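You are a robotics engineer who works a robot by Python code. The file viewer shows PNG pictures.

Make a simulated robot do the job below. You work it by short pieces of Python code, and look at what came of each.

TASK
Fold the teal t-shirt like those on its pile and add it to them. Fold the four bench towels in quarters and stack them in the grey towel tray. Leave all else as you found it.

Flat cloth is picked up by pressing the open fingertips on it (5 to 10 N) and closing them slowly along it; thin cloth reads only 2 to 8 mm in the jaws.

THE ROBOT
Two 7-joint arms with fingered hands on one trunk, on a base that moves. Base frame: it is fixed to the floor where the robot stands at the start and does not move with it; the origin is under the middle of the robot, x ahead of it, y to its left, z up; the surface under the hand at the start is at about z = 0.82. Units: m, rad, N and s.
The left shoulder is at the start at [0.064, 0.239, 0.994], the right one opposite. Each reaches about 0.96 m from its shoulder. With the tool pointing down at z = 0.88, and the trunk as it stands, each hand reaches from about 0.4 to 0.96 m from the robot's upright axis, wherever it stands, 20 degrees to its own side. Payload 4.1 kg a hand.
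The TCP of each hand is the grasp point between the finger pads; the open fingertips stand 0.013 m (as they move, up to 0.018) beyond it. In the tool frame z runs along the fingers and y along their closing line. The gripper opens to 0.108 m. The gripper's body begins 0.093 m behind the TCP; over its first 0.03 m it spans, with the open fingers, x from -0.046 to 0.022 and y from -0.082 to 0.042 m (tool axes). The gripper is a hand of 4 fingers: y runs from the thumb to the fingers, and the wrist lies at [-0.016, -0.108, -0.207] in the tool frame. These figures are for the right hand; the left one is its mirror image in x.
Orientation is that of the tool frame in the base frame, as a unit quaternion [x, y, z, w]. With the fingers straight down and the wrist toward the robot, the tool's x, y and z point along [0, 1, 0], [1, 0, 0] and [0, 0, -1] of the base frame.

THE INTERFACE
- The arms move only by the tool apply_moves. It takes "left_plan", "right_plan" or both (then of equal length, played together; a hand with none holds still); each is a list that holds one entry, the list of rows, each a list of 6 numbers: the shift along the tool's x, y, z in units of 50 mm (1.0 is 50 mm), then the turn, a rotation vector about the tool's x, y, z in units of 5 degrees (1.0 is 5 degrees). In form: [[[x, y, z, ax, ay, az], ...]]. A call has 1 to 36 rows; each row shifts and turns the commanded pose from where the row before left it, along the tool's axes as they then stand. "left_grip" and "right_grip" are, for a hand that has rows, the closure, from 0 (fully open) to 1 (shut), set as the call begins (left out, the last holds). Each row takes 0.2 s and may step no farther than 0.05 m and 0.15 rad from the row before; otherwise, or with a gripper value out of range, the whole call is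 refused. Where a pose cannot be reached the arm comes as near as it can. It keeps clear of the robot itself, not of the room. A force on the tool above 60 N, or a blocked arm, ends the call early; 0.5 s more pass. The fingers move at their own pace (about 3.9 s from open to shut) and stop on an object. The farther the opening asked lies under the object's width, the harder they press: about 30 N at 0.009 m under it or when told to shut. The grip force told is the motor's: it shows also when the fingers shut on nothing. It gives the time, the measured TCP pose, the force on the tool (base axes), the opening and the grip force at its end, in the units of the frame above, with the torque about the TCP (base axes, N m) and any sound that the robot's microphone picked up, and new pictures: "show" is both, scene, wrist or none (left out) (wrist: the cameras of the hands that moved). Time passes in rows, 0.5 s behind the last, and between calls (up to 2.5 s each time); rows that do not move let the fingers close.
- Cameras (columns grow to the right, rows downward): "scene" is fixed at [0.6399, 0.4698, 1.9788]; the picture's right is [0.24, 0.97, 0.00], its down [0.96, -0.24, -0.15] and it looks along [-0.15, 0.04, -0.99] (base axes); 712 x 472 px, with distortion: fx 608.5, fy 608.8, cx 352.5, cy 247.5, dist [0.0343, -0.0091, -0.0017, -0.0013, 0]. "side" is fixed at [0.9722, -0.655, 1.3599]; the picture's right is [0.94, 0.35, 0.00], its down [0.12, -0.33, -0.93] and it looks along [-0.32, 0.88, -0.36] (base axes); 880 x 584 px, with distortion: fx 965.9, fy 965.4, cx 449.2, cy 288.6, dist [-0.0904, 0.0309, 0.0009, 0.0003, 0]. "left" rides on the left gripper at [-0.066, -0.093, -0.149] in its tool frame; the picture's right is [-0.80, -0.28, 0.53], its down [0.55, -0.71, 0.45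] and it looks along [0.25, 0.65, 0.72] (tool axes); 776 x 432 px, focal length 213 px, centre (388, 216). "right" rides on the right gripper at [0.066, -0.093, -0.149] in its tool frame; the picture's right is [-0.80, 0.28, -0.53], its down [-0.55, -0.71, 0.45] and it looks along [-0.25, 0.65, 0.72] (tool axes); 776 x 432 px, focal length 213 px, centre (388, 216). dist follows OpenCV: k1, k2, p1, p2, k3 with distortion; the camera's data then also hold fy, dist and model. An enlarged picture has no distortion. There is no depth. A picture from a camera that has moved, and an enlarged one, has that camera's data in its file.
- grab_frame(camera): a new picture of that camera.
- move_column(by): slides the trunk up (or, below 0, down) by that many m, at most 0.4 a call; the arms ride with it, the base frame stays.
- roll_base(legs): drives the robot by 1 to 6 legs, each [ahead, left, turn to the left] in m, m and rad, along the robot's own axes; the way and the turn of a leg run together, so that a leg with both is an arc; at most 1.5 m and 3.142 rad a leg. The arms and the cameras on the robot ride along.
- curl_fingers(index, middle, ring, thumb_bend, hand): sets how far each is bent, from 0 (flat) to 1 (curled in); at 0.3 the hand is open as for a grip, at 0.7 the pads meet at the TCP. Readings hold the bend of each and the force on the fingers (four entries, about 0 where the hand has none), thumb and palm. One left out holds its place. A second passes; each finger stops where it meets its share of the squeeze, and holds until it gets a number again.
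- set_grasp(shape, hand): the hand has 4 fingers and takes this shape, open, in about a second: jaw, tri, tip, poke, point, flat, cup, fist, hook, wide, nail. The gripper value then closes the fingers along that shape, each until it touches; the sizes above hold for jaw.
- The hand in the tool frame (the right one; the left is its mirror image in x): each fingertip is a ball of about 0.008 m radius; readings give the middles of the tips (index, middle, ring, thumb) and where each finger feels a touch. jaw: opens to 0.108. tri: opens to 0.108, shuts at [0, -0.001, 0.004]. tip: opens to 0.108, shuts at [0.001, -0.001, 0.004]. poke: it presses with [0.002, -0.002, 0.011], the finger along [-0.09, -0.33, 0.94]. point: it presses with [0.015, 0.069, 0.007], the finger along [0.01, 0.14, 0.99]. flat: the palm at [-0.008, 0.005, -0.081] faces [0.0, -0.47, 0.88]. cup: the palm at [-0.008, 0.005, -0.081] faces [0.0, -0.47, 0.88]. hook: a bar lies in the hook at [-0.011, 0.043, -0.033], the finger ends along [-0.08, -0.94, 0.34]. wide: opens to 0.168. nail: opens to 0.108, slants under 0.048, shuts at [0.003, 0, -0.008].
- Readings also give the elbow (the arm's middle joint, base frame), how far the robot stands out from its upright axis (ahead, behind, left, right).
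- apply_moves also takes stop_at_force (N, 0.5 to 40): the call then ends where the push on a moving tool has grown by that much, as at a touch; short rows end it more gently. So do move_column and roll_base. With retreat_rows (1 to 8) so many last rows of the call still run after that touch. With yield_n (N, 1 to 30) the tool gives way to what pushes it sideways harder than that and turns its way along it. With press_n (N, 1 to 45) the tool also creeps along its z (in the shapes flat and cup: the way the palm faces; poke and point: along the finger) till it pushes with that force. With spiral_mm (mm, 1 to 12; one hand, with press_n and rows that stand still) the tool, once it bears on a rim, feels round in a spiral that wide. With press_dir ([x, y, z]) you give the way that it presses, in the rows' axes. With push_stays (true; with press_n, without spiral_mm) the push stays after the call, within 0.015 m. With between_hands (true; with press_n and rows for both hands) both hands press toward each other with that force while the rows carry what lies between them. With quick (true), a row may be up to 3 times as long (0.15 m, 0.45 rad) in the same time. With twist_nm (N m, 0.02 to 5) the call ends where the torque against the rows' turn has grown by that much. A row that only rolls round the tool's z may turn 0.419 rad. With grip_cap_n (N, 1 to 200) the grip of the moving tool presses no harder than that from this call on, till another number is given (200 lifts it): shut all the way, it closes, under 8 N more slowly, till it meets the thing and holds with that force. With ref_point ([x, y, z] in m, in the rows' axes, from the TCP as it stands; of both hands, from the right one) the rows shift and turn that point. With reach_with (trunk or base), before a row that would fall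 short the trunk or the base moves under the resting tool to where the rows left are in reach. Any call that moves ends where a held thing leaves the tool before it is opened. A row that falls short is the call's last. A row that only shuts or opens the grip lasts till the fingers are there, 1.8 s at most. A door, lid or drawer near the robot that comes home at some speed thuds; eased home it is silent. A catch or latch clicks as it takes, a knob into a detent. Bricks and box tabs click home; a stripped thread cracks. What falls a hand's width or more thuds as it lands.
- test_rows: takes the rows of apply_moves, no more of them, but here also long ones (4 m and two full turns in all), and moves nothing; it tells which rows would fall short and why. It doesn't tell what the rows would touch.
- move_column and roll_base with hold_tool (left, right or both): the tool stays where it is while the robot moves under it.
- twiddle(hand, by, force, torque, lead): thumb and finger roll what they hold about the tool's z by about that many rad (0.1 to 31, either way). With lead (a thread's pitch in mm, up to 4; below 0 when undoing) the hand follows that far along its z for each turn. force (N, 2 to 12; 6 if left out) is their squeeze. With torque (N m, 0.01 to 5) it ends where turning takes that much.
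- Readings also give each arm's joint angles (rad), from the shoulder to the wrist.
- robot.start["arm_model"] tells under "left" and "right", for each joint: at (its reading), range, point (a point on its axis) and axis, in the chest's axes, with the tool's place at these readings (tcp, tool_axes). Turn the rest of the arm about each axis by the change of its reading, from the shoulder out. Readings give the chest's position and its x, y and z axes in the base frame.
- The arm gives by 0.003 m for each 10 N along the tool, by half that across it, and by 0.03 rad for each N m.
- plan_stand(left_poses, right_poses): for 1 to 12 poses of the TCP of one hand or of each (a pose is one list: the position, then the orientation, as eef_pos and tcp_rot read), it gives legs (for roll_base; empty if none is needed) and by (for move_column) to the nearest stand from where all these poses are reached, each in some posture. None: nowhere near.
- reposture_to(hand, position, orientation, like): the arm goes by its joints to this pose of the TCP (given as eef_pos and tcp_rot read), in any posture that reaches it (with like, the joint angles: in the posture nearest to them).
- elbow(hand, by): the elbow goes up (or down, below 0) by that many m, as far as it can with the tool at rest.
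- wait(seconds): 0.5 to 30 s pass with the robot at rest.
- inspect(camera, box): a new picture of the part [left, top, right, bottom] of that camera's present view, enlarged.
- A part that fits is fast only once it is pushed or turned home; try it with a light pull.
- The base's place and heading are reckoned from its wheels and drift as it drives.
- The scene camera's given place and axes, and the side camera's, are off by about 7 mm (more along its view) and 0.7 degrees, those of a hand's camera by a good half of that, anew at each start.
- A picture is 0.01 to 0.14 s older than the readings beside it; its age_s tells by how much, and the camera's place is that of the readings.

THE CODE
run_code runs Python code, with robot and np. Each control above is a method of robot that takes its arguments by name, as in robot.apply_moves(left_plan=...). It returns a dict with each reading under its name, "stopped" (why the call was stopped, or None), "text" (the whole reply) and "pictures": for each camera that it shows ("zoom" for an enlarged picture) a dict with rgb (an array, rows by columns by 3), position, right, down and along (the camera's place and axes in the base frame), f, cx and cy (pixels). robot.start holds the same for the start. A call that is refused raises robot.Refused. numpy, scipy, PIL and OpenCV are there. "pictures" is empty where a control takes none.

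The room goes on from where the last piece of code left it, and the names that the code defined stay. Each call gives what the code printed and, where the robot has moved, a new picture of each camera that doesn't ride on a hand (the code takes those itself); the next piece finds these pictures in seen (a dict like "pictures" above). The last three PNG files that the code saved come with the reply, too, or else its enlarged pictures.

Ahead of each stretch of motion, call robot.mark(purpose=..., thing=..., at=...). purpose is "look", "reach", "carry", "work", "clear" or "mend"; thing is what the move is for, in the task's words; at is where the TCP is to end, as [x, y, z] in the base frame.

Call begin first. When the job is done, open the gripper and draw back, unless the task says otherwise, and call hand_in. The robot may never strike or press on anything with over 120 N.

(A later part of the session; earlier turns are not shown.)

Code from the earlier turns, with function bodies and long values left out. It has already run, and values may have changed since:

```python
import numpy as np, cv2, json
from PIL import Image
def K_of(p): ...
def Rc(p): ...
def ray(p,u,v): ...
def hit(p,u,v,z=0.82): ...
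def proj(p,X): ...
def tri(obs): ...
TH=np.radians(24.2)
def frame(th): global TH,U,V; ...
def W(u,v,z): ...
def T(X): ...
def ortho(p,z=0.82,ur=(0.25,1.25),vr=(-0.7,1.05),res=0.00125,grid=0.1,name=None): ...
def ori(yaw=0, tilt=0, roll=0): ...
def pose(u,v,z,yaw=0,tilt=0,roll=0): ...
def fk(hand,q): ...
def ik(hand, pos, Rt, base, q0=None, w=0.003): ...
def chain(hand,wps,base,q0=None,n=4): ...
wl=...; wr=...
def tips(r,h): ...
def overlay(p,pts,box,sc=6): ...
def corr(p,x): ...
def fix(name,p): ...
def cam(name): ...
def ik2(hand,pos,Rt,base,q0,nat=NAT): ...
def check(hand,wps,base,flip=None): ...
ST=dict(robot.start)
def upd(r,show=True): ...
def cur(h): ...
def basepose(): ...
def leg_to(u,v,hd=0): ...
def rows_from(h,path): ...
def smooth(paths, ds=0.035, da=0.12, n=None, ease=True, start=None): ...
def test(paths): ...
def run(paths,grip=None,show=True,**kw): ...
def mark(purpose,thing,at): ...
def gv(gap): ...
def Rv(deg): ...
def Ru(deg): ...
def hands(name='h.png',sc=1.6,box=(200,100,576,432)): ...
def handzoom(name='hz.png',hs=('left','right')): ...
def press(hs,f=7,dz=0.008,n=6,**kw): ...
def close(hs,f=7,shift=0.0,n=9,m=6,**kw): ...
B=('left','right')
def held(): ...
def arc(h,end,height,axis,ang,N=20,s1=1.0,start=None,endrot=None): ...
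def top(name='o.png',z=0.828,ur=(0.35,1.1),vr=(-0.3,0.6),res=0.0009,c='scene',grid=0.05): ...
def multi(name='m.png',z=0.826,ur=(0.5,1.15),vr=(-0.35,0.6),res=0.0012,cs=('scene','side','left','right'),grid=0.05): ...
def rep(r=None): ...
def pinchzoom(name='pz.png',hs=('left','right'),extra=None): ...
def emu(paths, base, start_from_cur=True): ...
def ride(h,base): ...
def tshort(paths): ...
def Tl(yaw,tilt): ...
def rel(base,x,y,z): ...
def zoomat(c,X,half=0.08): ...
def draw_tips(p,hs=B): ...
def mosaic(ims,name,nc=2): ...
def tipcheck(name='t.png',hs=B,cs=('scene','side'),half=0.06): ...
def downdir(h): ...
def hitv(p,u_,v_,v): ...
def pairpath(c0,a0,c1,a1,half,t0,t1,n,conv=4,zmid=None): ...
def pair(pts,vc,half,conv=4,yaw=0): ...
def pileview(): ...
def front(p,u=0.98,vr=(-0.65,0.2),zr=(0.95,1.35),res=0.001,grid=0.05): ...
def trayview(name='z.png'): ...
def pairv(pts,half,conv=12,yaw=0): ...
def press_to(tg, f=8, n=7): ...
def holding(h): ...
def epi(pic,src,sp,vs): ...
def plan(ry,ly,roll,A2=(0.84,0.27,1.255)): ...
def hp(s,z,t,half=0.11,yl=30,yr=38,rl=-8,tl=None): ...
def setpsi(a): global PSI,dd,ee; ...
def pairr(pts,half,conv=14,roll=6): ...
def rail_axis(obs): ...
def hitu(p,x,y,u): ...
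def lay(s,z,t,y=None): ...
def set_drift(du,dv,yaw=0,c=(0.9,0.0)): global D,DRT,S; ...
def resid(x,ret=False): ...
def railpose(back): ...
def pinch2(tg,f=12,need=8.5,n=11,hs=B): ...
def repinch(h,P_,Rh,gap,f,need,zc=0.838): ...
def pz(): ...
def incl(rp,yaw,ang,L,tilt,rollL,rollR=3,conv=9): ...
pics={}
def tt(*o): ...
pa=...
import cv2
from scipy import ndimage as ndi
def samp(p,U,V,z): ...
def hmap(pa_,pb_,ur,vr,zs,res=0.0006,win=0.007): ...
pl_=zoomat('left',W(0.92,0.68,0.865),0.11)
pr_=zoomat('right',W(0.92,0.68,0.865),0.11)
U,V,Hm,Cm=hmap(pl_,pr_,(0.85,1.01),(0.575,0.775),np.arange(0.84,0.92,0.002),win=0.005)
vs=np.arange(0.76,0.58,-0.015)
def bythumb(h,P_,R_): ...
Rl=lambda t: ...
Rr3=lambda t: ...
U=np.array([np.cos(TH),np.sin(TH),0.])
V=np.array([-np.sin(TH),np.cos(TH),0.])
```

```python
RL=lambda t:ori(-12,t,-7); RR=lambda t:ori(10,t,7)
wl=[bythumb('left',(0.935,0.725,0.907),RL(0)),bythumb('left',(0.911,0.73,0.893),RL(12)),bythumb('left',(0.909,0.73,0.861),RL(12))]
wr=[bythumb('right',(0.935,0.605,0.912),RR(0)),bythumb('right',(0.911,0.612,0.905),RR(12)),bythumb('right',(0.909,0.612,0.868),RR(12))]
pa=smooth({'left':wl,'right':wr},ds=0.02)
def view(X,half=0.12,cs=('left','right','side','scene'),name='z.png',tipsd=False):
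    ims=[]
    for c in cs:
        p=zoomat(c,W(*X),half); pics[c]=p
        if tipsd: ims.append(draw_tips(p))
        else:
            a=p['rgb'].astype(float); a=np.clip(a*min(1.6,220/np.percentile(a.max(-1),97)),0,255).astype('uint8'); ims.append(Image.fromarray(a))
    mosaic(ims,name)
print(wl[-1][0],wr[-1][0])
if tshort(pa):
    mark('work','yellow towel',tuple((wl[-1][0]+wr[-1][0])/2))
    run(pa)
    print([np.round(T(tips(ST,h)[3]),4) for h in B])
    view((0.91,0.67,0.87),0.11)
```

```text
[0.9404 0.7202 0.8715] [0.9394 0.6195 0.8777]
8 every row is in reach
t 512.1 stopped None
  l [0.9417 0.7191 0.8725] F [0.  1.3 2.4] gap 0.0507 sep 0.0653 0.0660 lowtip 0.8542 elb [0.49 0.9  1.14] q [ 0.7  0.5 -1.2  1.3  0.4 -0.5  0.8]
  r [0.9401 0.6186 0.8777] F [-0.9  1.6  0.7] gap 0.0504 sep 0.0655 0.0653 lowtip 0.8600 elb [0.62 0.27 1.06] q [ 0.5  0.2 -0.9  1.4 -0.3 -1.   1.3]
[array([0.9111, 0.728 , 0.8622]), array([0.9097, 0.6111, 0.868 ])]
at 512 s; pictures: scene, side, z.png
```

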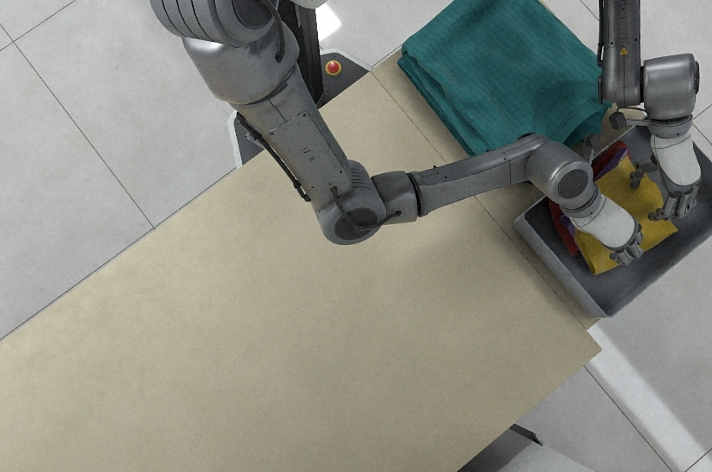

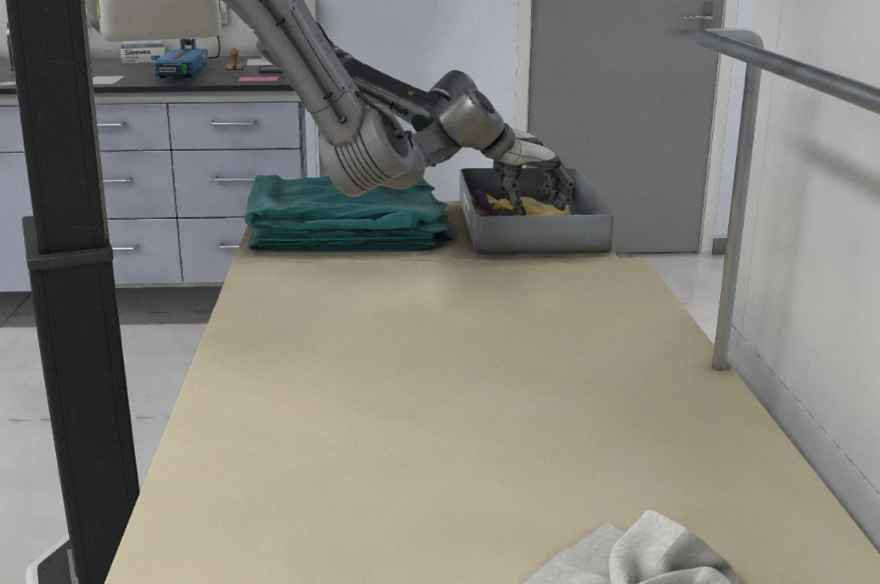

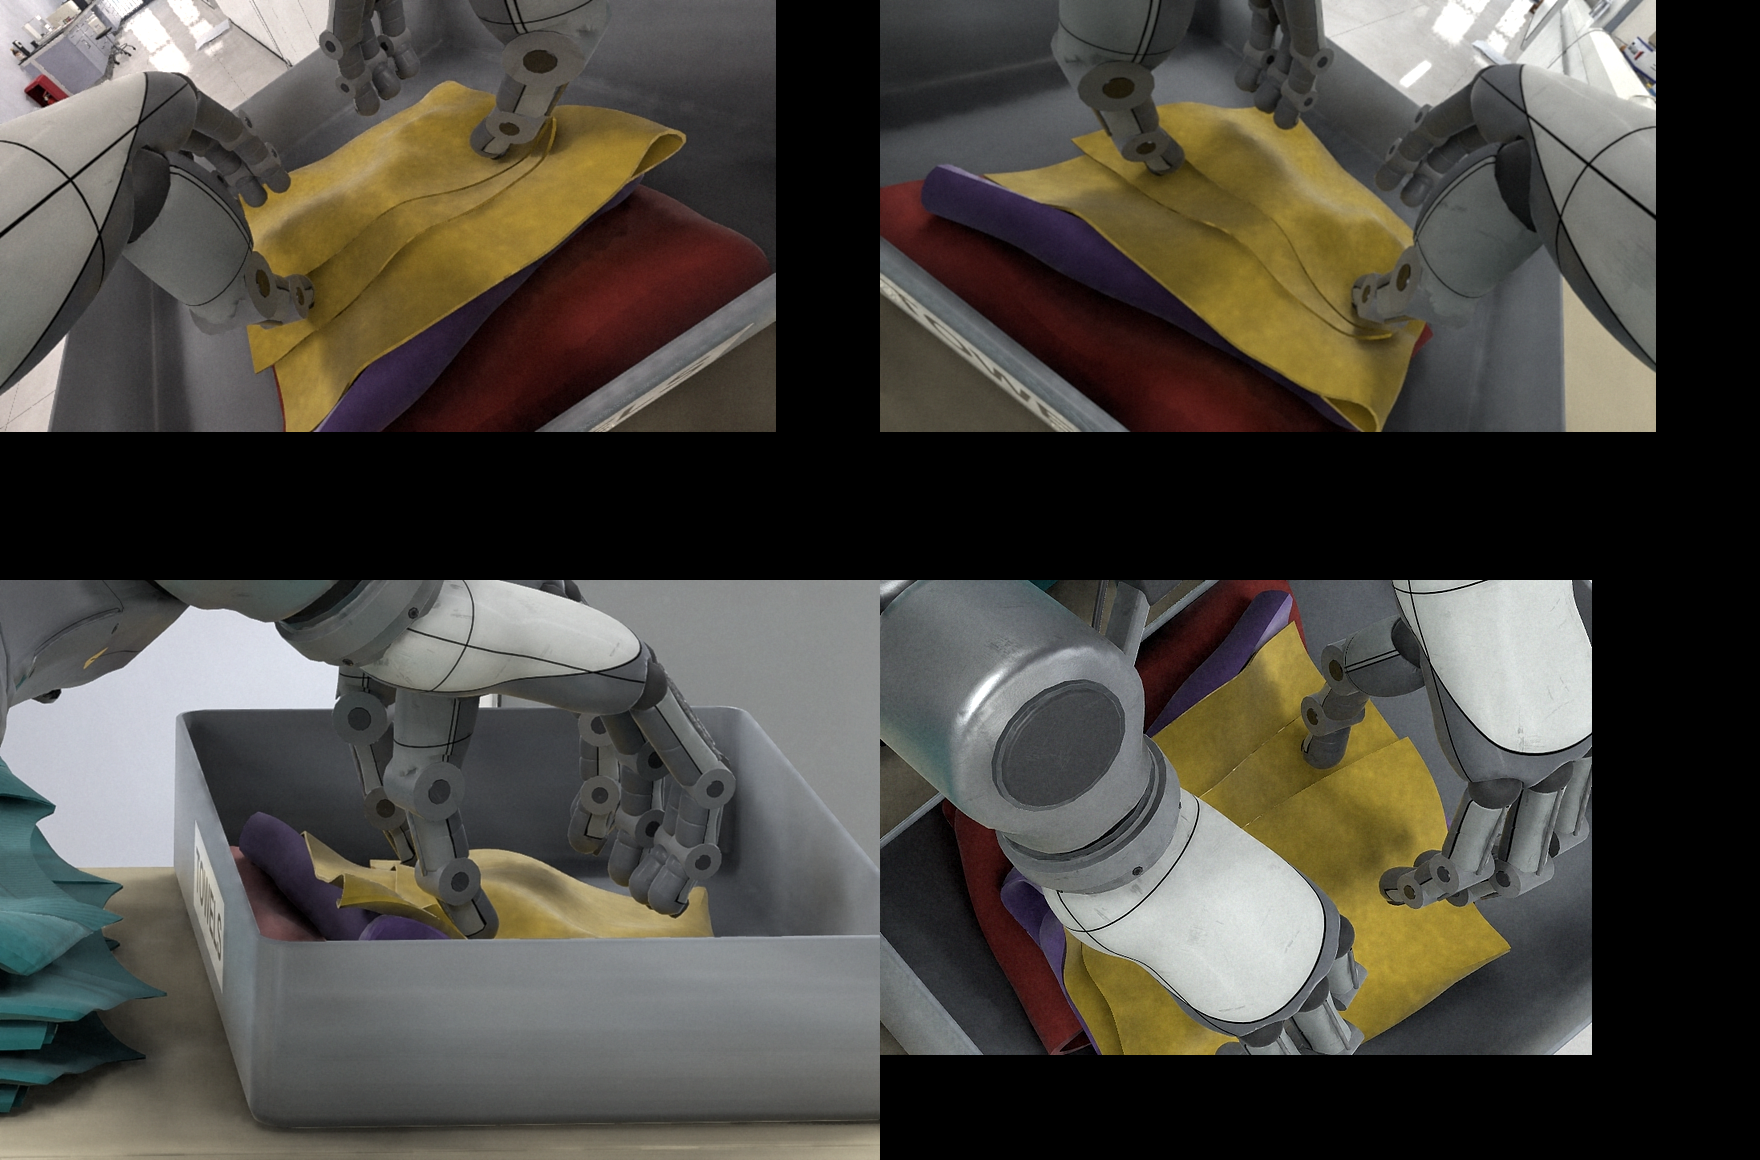

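```python
wl=[bythumb('left',(0.892,0.731,0.8625),RL(12))]
wr=[bythumb('right',(0.889,0.611,0.868),RR(12))]
run(smooth({'left':wl,'right':wr},n=4,ease=False))
print([np.round(T(tips(ST,h)[3]),4) for h in B])
view((0.91,0.67,0.87),0.11)
```

```text
t 513.5 stopped None
  l [0.9224 0.7228 0.8726] F [0.9 0.1 2.7] gap 0.0486 sep 0.0641 0.0648 lowtip 0.8537 elb [0.48 0.92 1.13] q [ 0.7  0.5 -1.1  1.4  0.4 -0.5  0.8]
  r [0.9196 0.6187 0.8778] F [2.2 0.9 0.9] gap 0.0504 sep 0.0656 0.0654 lowtip 0.8599 elb [0.61 0.26 1.06] q [ 0.4  0.2 -0.9  1.4 -0.3 -1.   1.3]
[array([0.8931, 0.7316, 0.8617]), array([0.8892, 0.6107, 0.8679])]
at 514 s; pictures: scene, side, z.png
```

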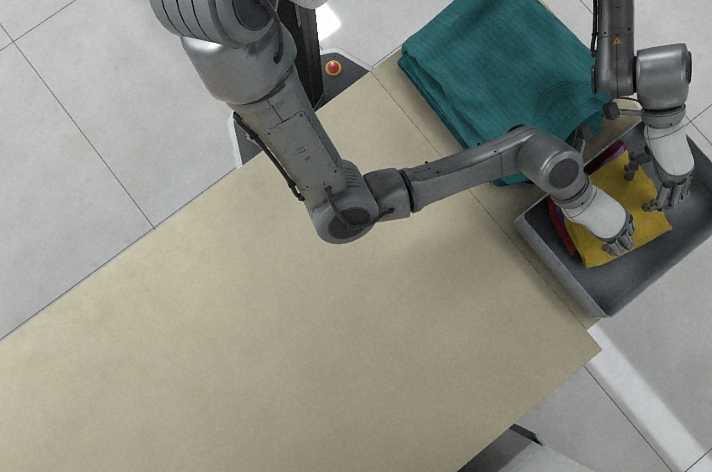

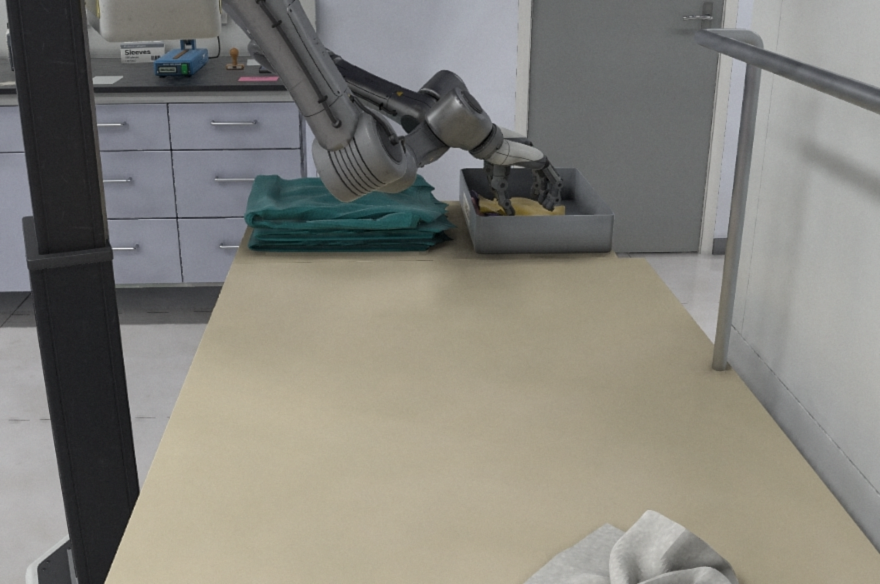

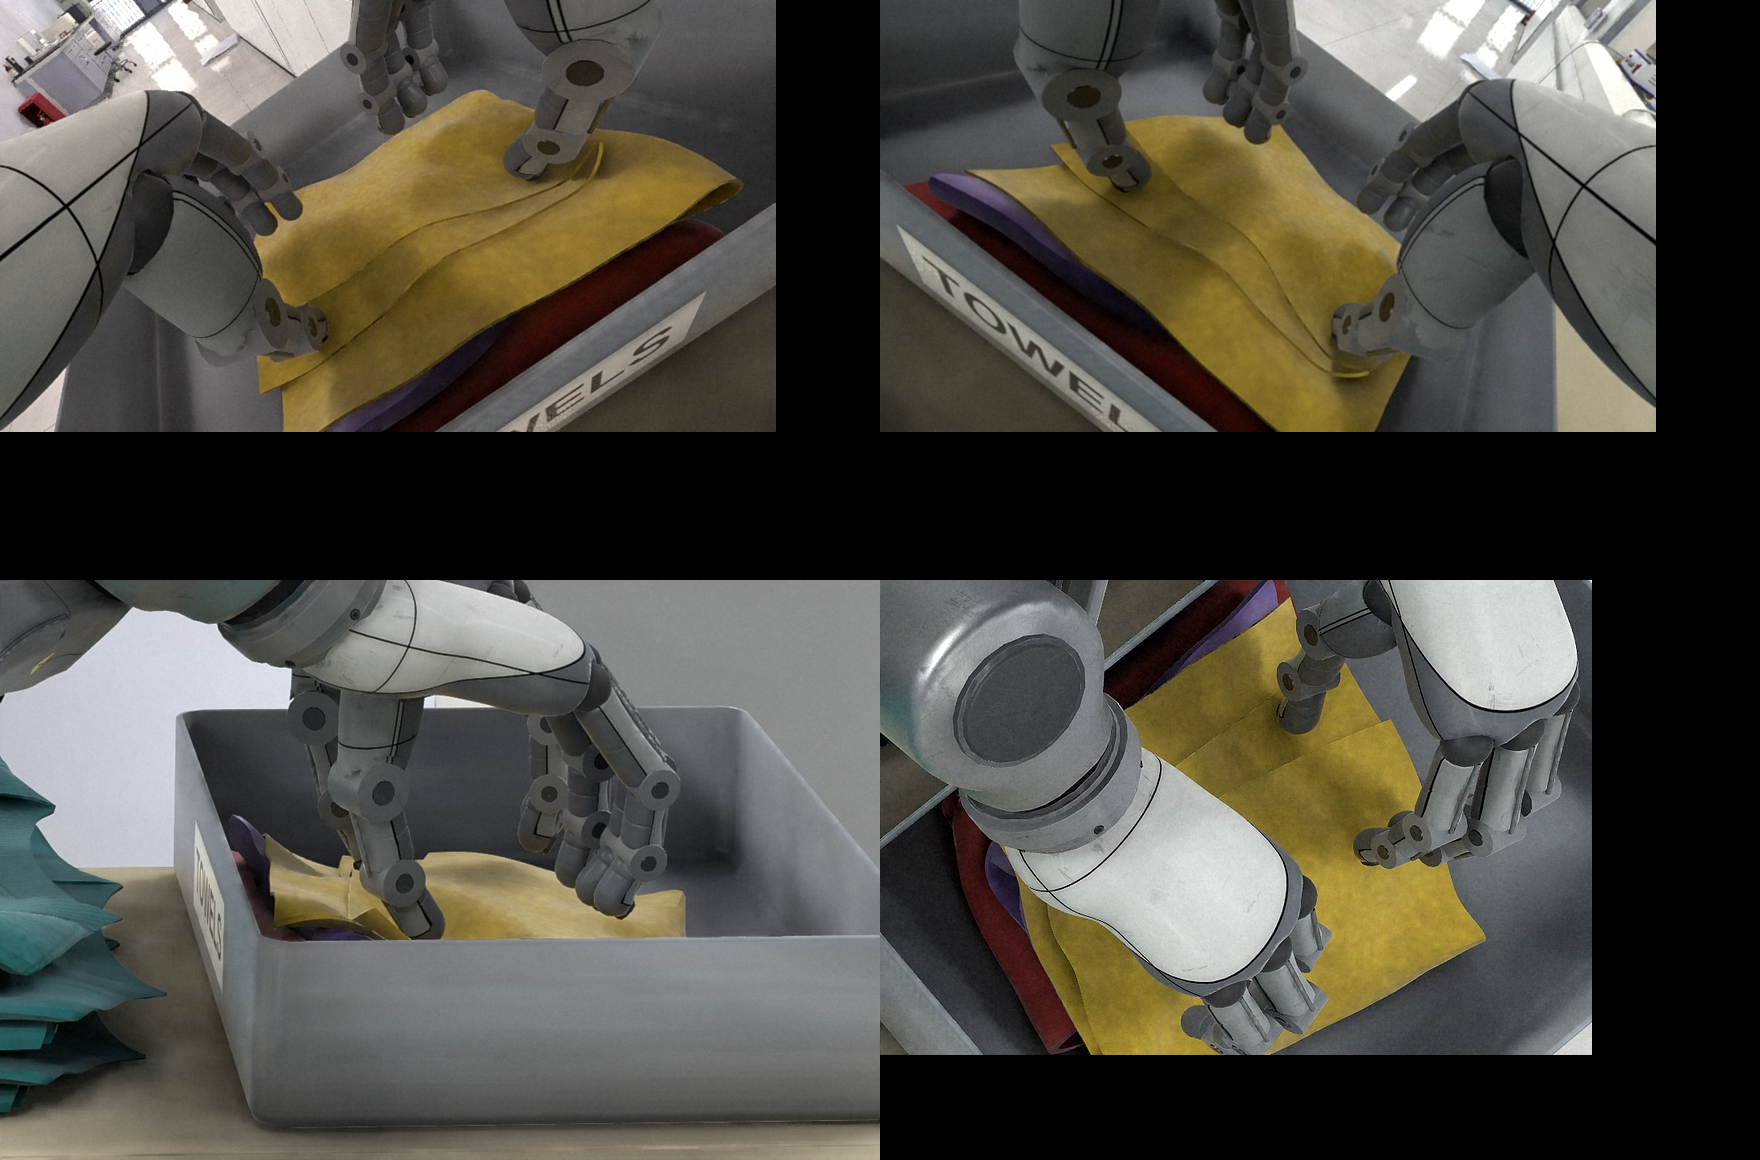

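```python
pl,_=cur('left');pr,_=cur('right')
wl=[(pl+[0,0,0.03],RL(12)),(np.array([0.915,0.735,0.935]),ori(-12,14,-9)),(np.array([0.91,0.745,0.945]),ori(-12,16,-10))]
wr=[(pr+[0,0,0.04],RR(10)),(np.array([0.905,0.60,0.945]),ori(40,4,4)),(np.array([0.895,0.59,0.945]),ori(76,0,0))]
pa=smooth({'left':wl,'right':wr},ds=0.03,da=0.135)
if tshort(pa):
    mark('mend','yellow towel',(0.895,0.59,0.945))
    run(pa,grip={'right':gv(0.035),'left':gv(0.035)})
    view((0.90,0.64,0.88),0.11)
```

```text
12 every row is in reach
t 517.3 stopped None
  l [0.91   0.7449 0.9443] F [0.5 1.1 4. ] gap 0.0335 sep 0.0514 0.0519 lowtip 0.9263 elb [0.45 0.97 1.16] q [ 0.7  0.7 -1.1  1.6  0.4 -0.5  0.8]
  r [0.8946 0.5908 0.9446] F [0.8 2.4 1. ] gap 0.0351 sep 0.0504 0.0521 lowtip 0.9318 elb [0.74 0.17 1.2 ] q [ 0.8  0.7 -1.1  1.7  0.9 -0.8  0.1]
at 517 s; pictures: scene, side, z.png
```

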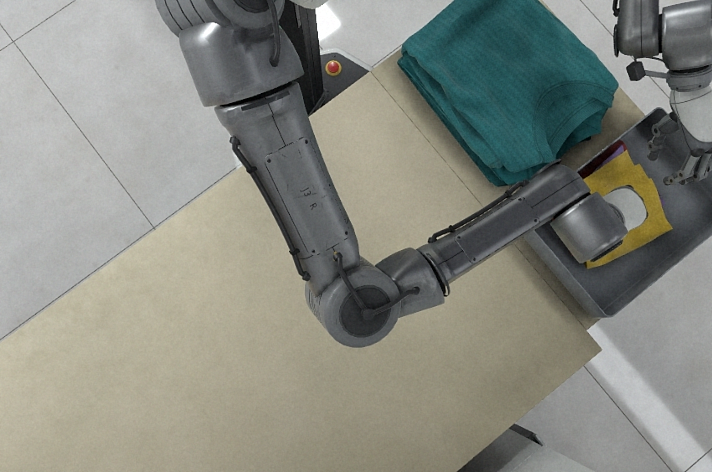

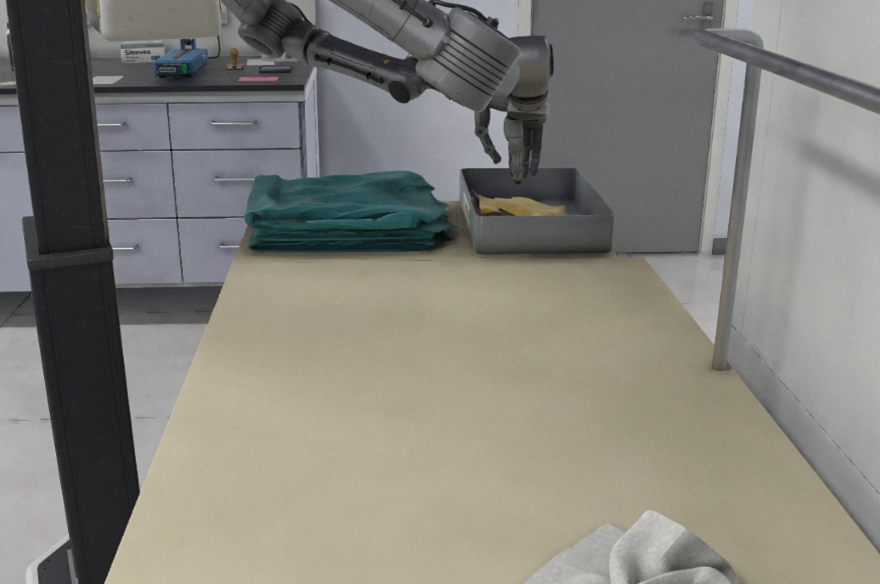

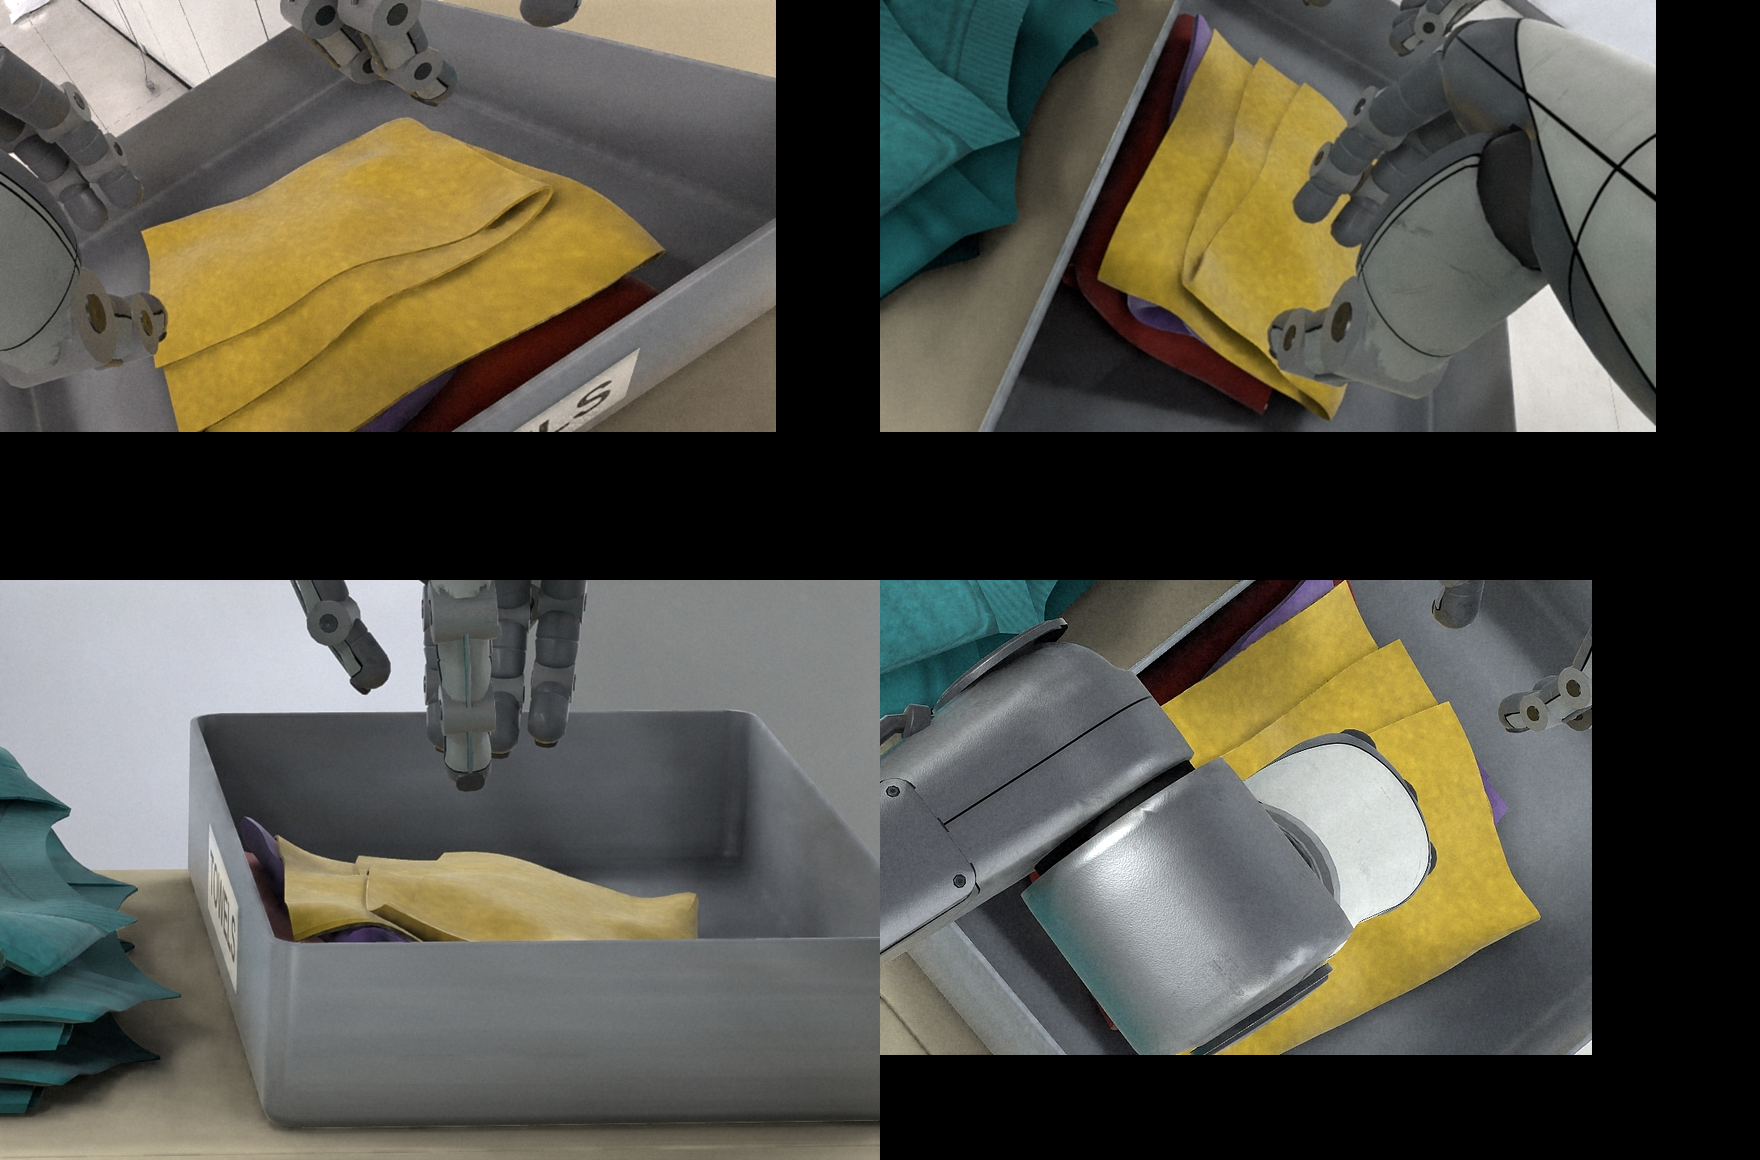

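```python
view((0.89,0.595,0.88),0.055,cs=('left','right','side'))
```

```text
at 517 s; pictures: z.png
```

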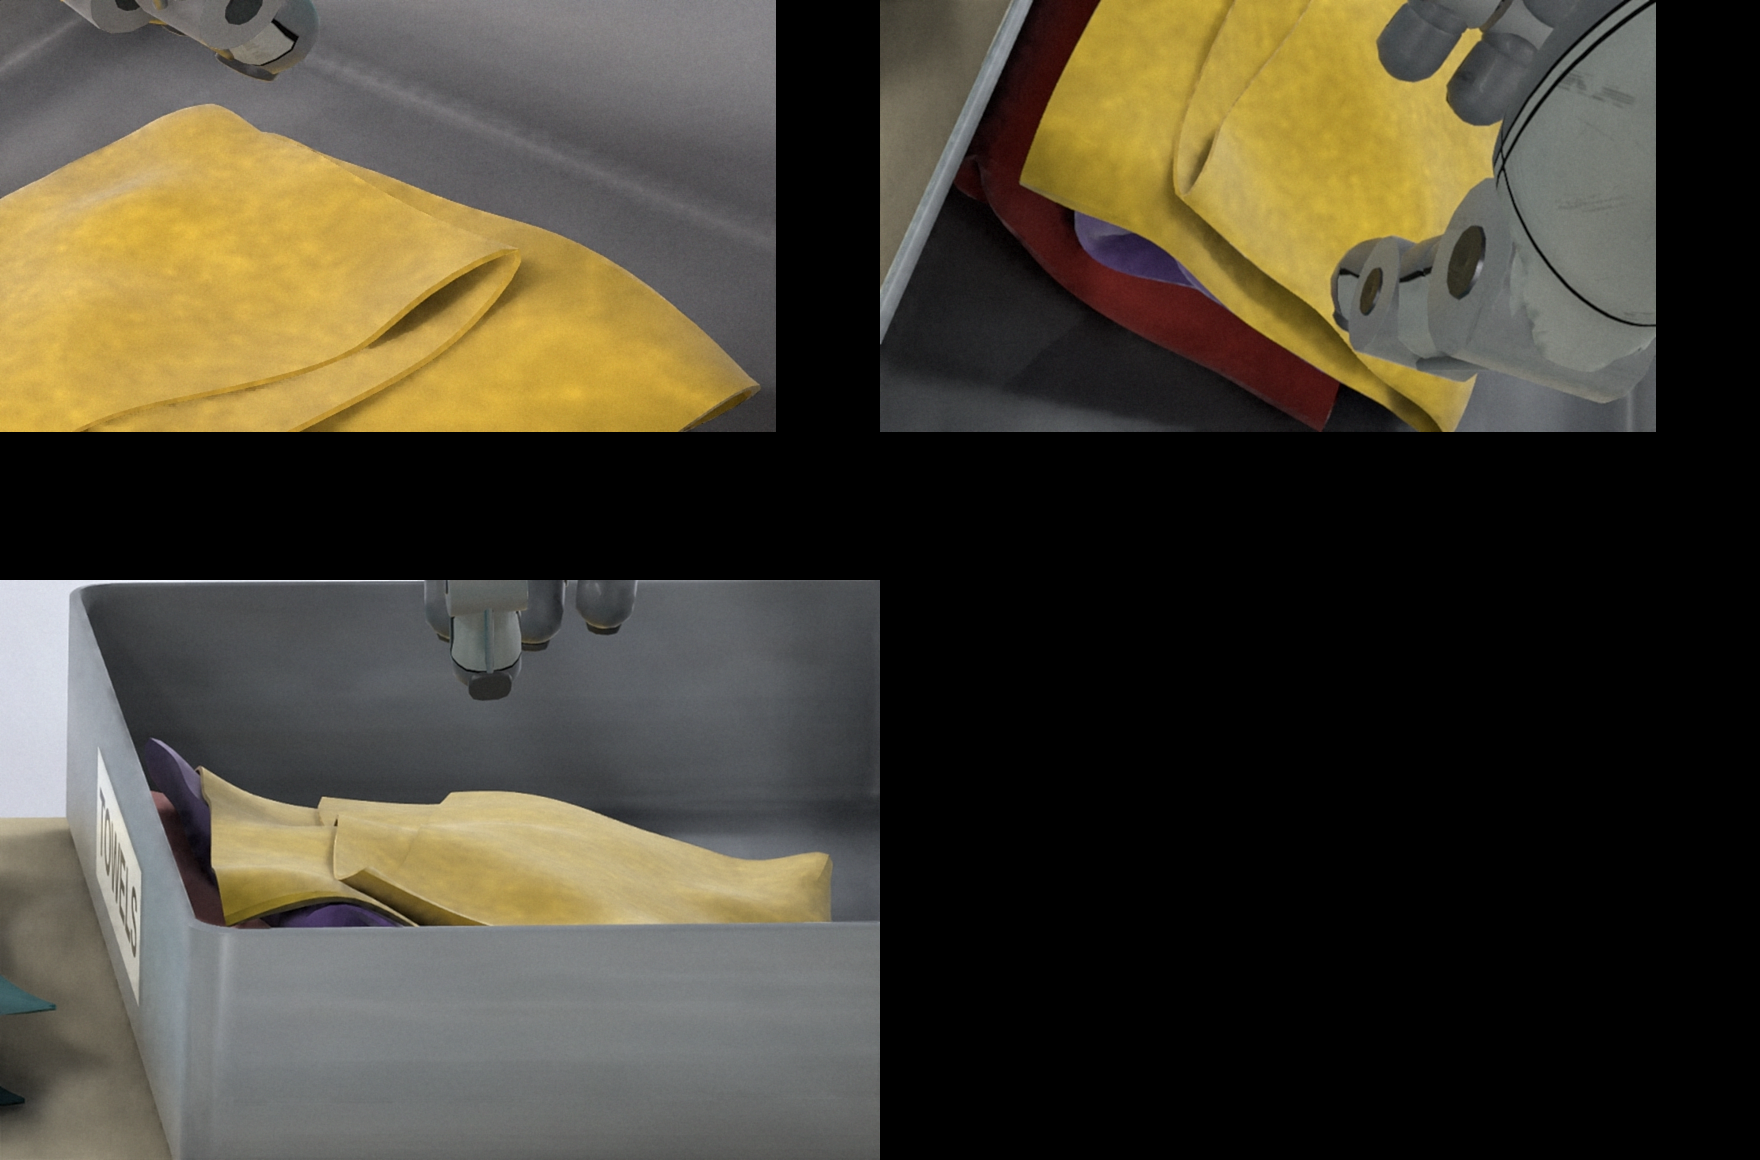

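```python
L,Rr2,Sd=pics['left'],pics['right'],pics['side']
print('tube end');tt((L,518,251),(Rr2,308,198)); tt((L,518,251),(Rr2,308,198),(Sd,357,292))
print('bottom tube end');tt((L,759,386),(Rr2,141,184))
print('L1 touches L2');tt((L,368,347),(Rr2,345,115))
def epi(pa_,x,y,pb_,zs):
    r_=ray(pa_,x,y);o=np.array(pa_['position'])
    for z in zs:
        X=o+r_*(z-o[2])/r_[2]; print(np.round(T(X),3),[np.round(proj(q,X)[0]) for q in pb_])
print('top edge 2cm');epi(L,440,220,[Rr2,Sd],(0.895,0.89,0.885,0.88,0.875,0.87))
print('bottom edge');epi(L,600,252,[Rr2,Sd],(0.895,0.89,0.885,0.88,0.875,0.87))
print('bottom edge2');epi(L,490,213,[Rr2,Sd],(0.89,0.885,0.88,0.875,0.87,0.865))
```

```text
tube end
[0.868 0.593 0.884] [0.0004 0.0004]
[0.869 0.592 0.882] [0.001  0.0011 0.0009]
bottom tube end
[0.834 0.589 0.874] [0.0011 0.0011]
L1 touches L2
[0.875 0.62  0.875] [0.0001 0.0001]
top edge 2cm
[0.875 0.602 0.895] [array([365., 157.]), array([379., 228.])]
[0.878 0.598 0.89 ] [array([364., 182.]), array([392., 251.])]
[0.881 0.594 0.885] [array([364., 206.]), array([405., 275.])]
[0.884 0.591 0.88 ] [array([363., 230.]), array([418., 299.])]
[0.887 0.587 0.875] [array([363., 253.]), array([432., 323.])]
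[0.889 0.583 0.87 ] [array([362., 276.]), array([445., 347.])]
bottom edge
[0.855 0.594 0.895] [array([274., 162.]), array([303., 237.])]
[0.858 0.59  0.89 ] [array([272., 188.]), array([314., 261.])]
[0.86  0.587 0.885] [array([270., 214.]), array([325., 285.])]
[0.862 0.583 0.88 ] [array([268., 239.]), array([336., 309.])]
[0.864 0.579 0.875] [array([266., 264.]), array([347., 334.])]
[0.867 0.575 0.87 ] [array([264., 288.]), array([358., 358.])]
bottom edge2
[0.874 0.592 0.89 ] [array([342., 201.]), array([379., 258.])]
[0.876 0.588 0.885] [array([341., 226.]), array([391., 282.])]
[0.879 0.584 0.88 ] [array([340., 251.]), array([404., 306.])]
[0.882 0.58  0.875] [array([339., 275.]), array([417., 330.])]
[0.885 0.576 0.87 ] [array([338., 298.]), array([430., 355.])]
[0.887 0.572 0.865] [array([338., 321.]), array([443., 379.])]
at 517 s; pictures: none, as the robot has not moved
```

```python
RS=lambda t:ori(82,t,0)
wr=[bythumb('right',(0.882,0.578,0.91),RS(18)),bythumb('right',(0.881,0.581,0.888),RS(24)),bythumb('right',(0.881,0.5815,0.872),RS(24))]
pa=smooth({'right':wr},ds=0.016,da=0.1)
if tshort(pa):
    mark('reach','yellow towel',tuple(wr[-1][0]))
    run(pa)
    print(np.round([T(x) for x in tips(ST,'right')],4))
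    view((0.885,0.595,0.88),0.05,cs=('left','right','side'))
```

```text
8 every row is in reach
t 520.2 stopped None
  l [0.9101 0.7448 0.9443] F [0.2 0.8 3.9] gap 0.0335 sep 0.0514 0.0519 lowtip 0.9263 elb [0.45 0.97 1.16] q [ 0.7  0.7 -1.1  1.6  0.4 -0.5  0.8]
  r [0.882  0.6035 0.8862] F [2.2 0.8 0.9] gap 0.0351 sep 0.0504 0.0521 lowtip 0.8646 elb [0.71 0.14 1.17] q [ 0.7  0.7 -1.2  1.6  1.4 -0.2 -0.5]
[[0.8768 0.6286 0.892 ]
 [0.8955 0.6277 0.8927]
 [0.9124 0.6236 0.8956]
 [0.881  0.5811 0.8726]]
at 520 s; pictures: scene, side, z.png
```

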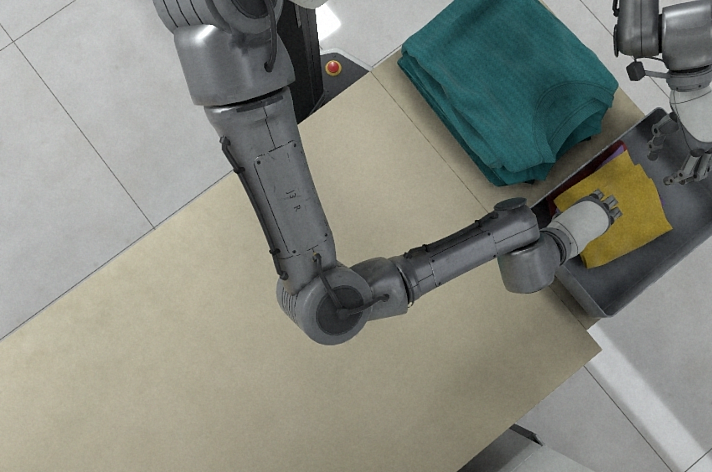

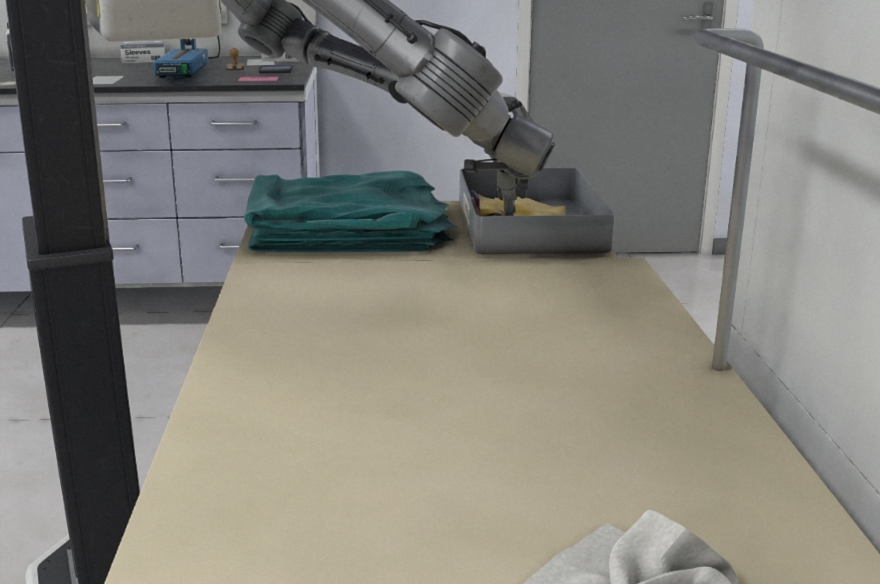

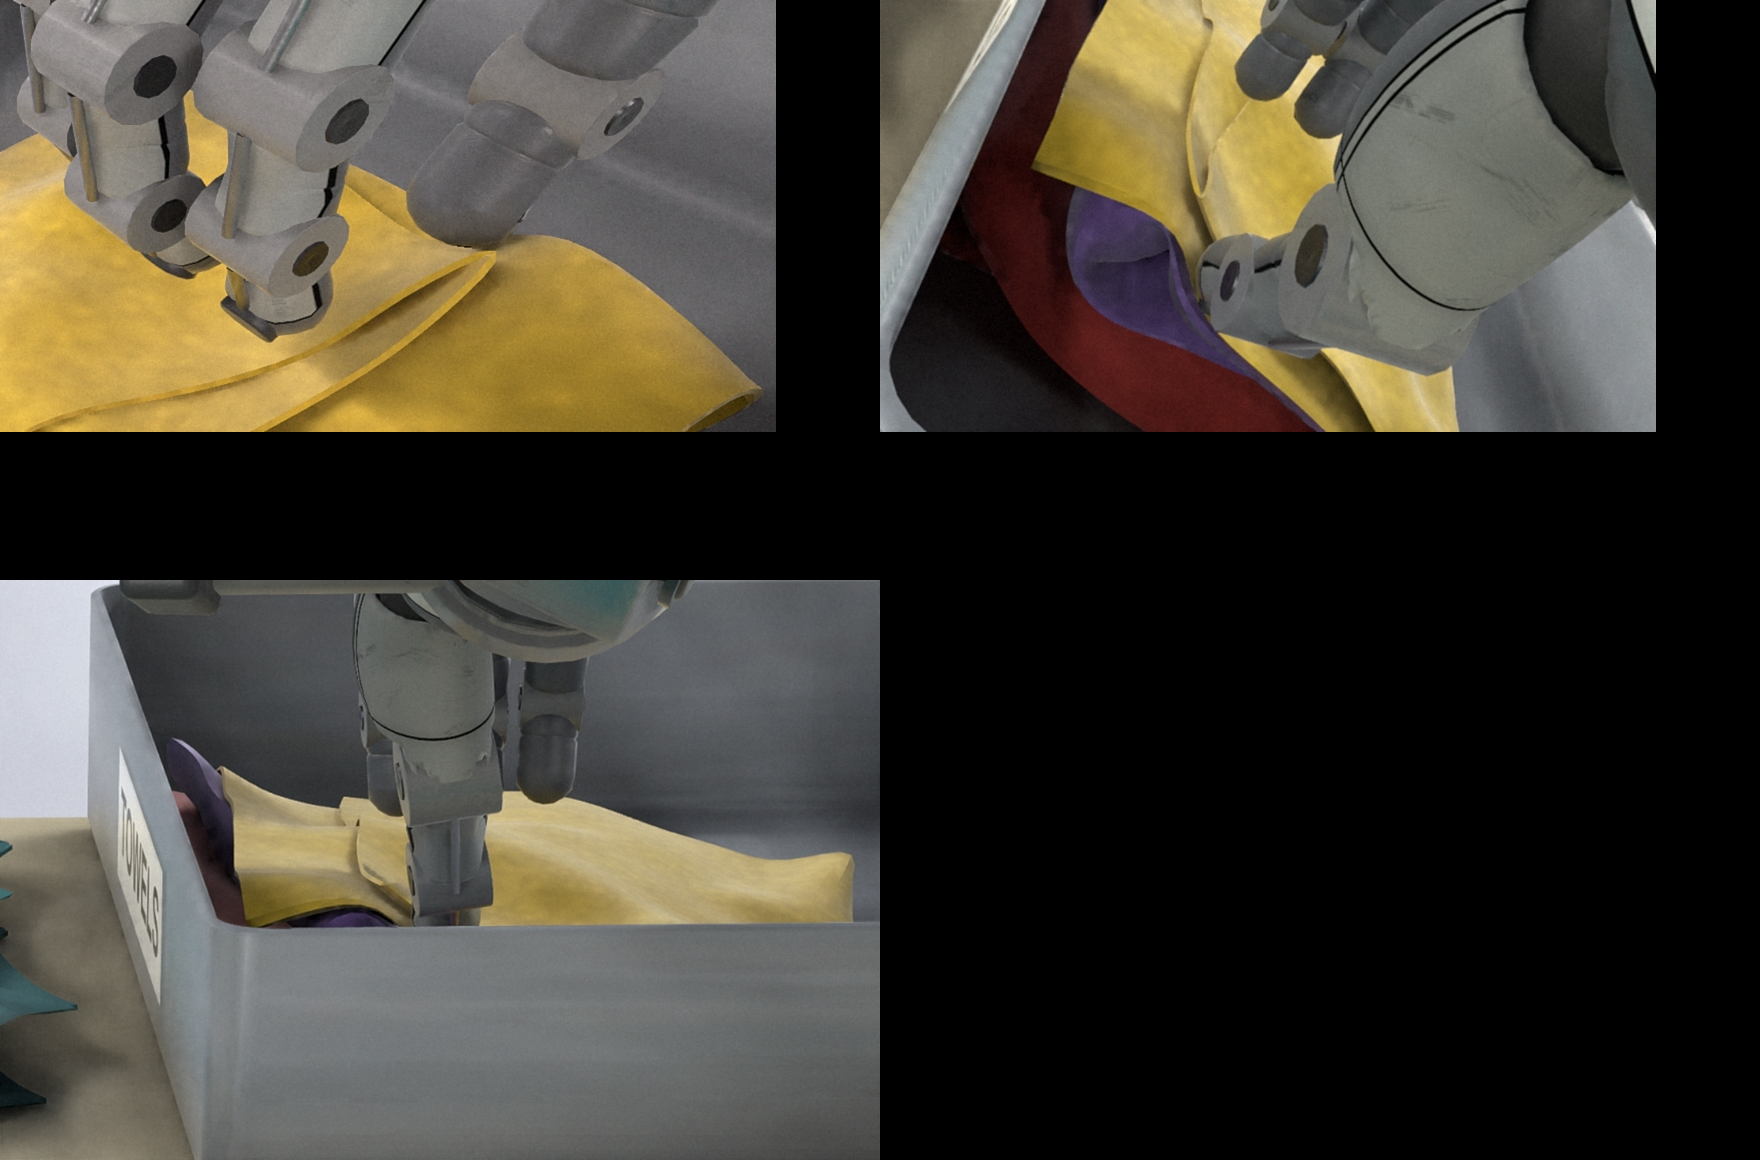

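```python
L,Rr2,Sd=pics['left'],pics['right'],pics['side']
print('tube end');tt((L,496,252),(Rr2,323,200))
epi(L,440,240,[Rr2],(0.88,0.875,0.87,0.865))
print(proj(L,tips(ST,'right')[3]),proj(Rr2,tips(ST,'right')[3]))
view((0.882,0.59,0.872),0.02,cs=('left','right'),tipsd=True)
```

```text
tube end
[0.869 0.592 0.879] [0.001 0.001]
[0.876 0.595 0.88 ] [array([359., 203.])]
[0.879 0.591 0.875] [array([356., 233.])]
[0.882 0.587 0.87 ] [array([353., 264.])]
[0.884 0.584 0.865] [array([350., 294.])]
[[470.2053 213.2045]] [[357.8583 278.5952]]
at 520 s; pictures: z.png
```

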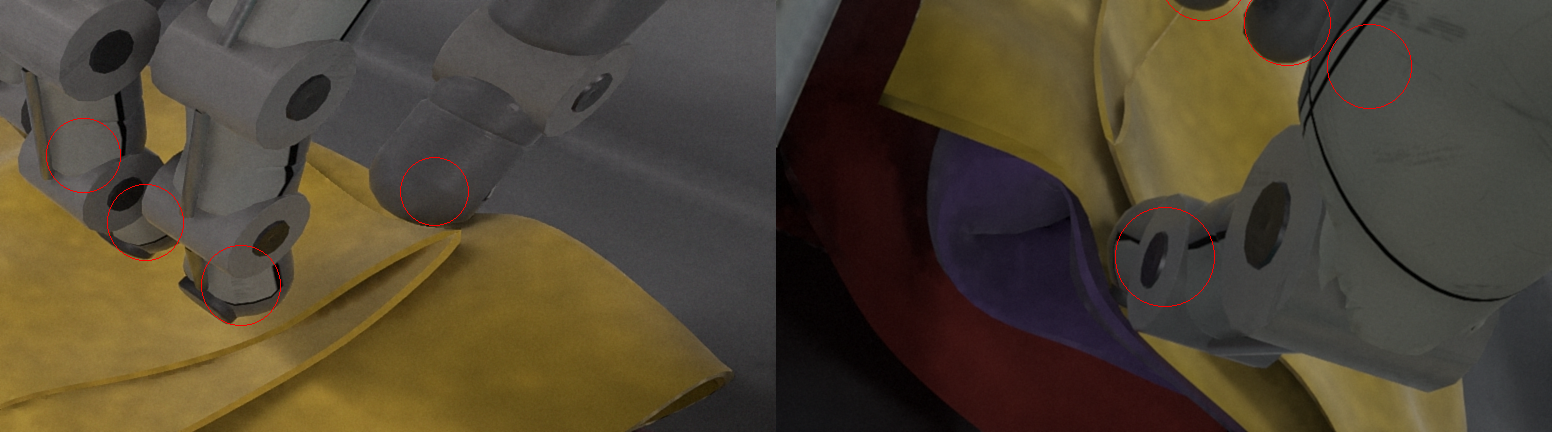

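```python
wr=[bythumb('right',(0.879,0.5805,0.866),RS(26)),bythumb('right',(0.879,0.588,0.866),RS(27)),bythumb('right',(0.879,0.594,0.874),RS(27)),bythumb('right',(0.879,0.597,0.882),RS(24))]
pa=smooth({'right':wr},ds=0.006,da=0.1,ease=False)
if tshort(pa):
    run(pa)
    print(np.round([T(x) for x in tips(ST,'right')],4))
    view((0.882,0.6,0.88),0.04,cs=('left','right','side'))
```

```text
6 every row is in reach
t 522.2 stopped None
  l [0.91   0.7448 0.9444] F [0.3 0.5 3.9] gap 0.0335 sep 0.0514 0.0519 lowtip 0.9264 elb [0.45 0.97 1.16] q [ 0.7  0.7 -1.1  1.6  0.4 -0.5  0.8]
  r [0.8799 0.6196 0.8955] F [1.7 1.9 1.2] gap 0.0351 sep 0.0504 0.0521 lowtip 0.8740 elb [0.71 0.15 1.16] q [ 0.7  0.7 -1.1  1.6  1.2 -0.3 -0.4]
[[0.8749 0.6448 0.9012]
 [0.8936 0.6438 0.9018]
 [0.9105 0.6395 0.9047]
 [0.8788 0.5971 0.882 ]]
at 522 s; pictures: scene, side, z.png
```

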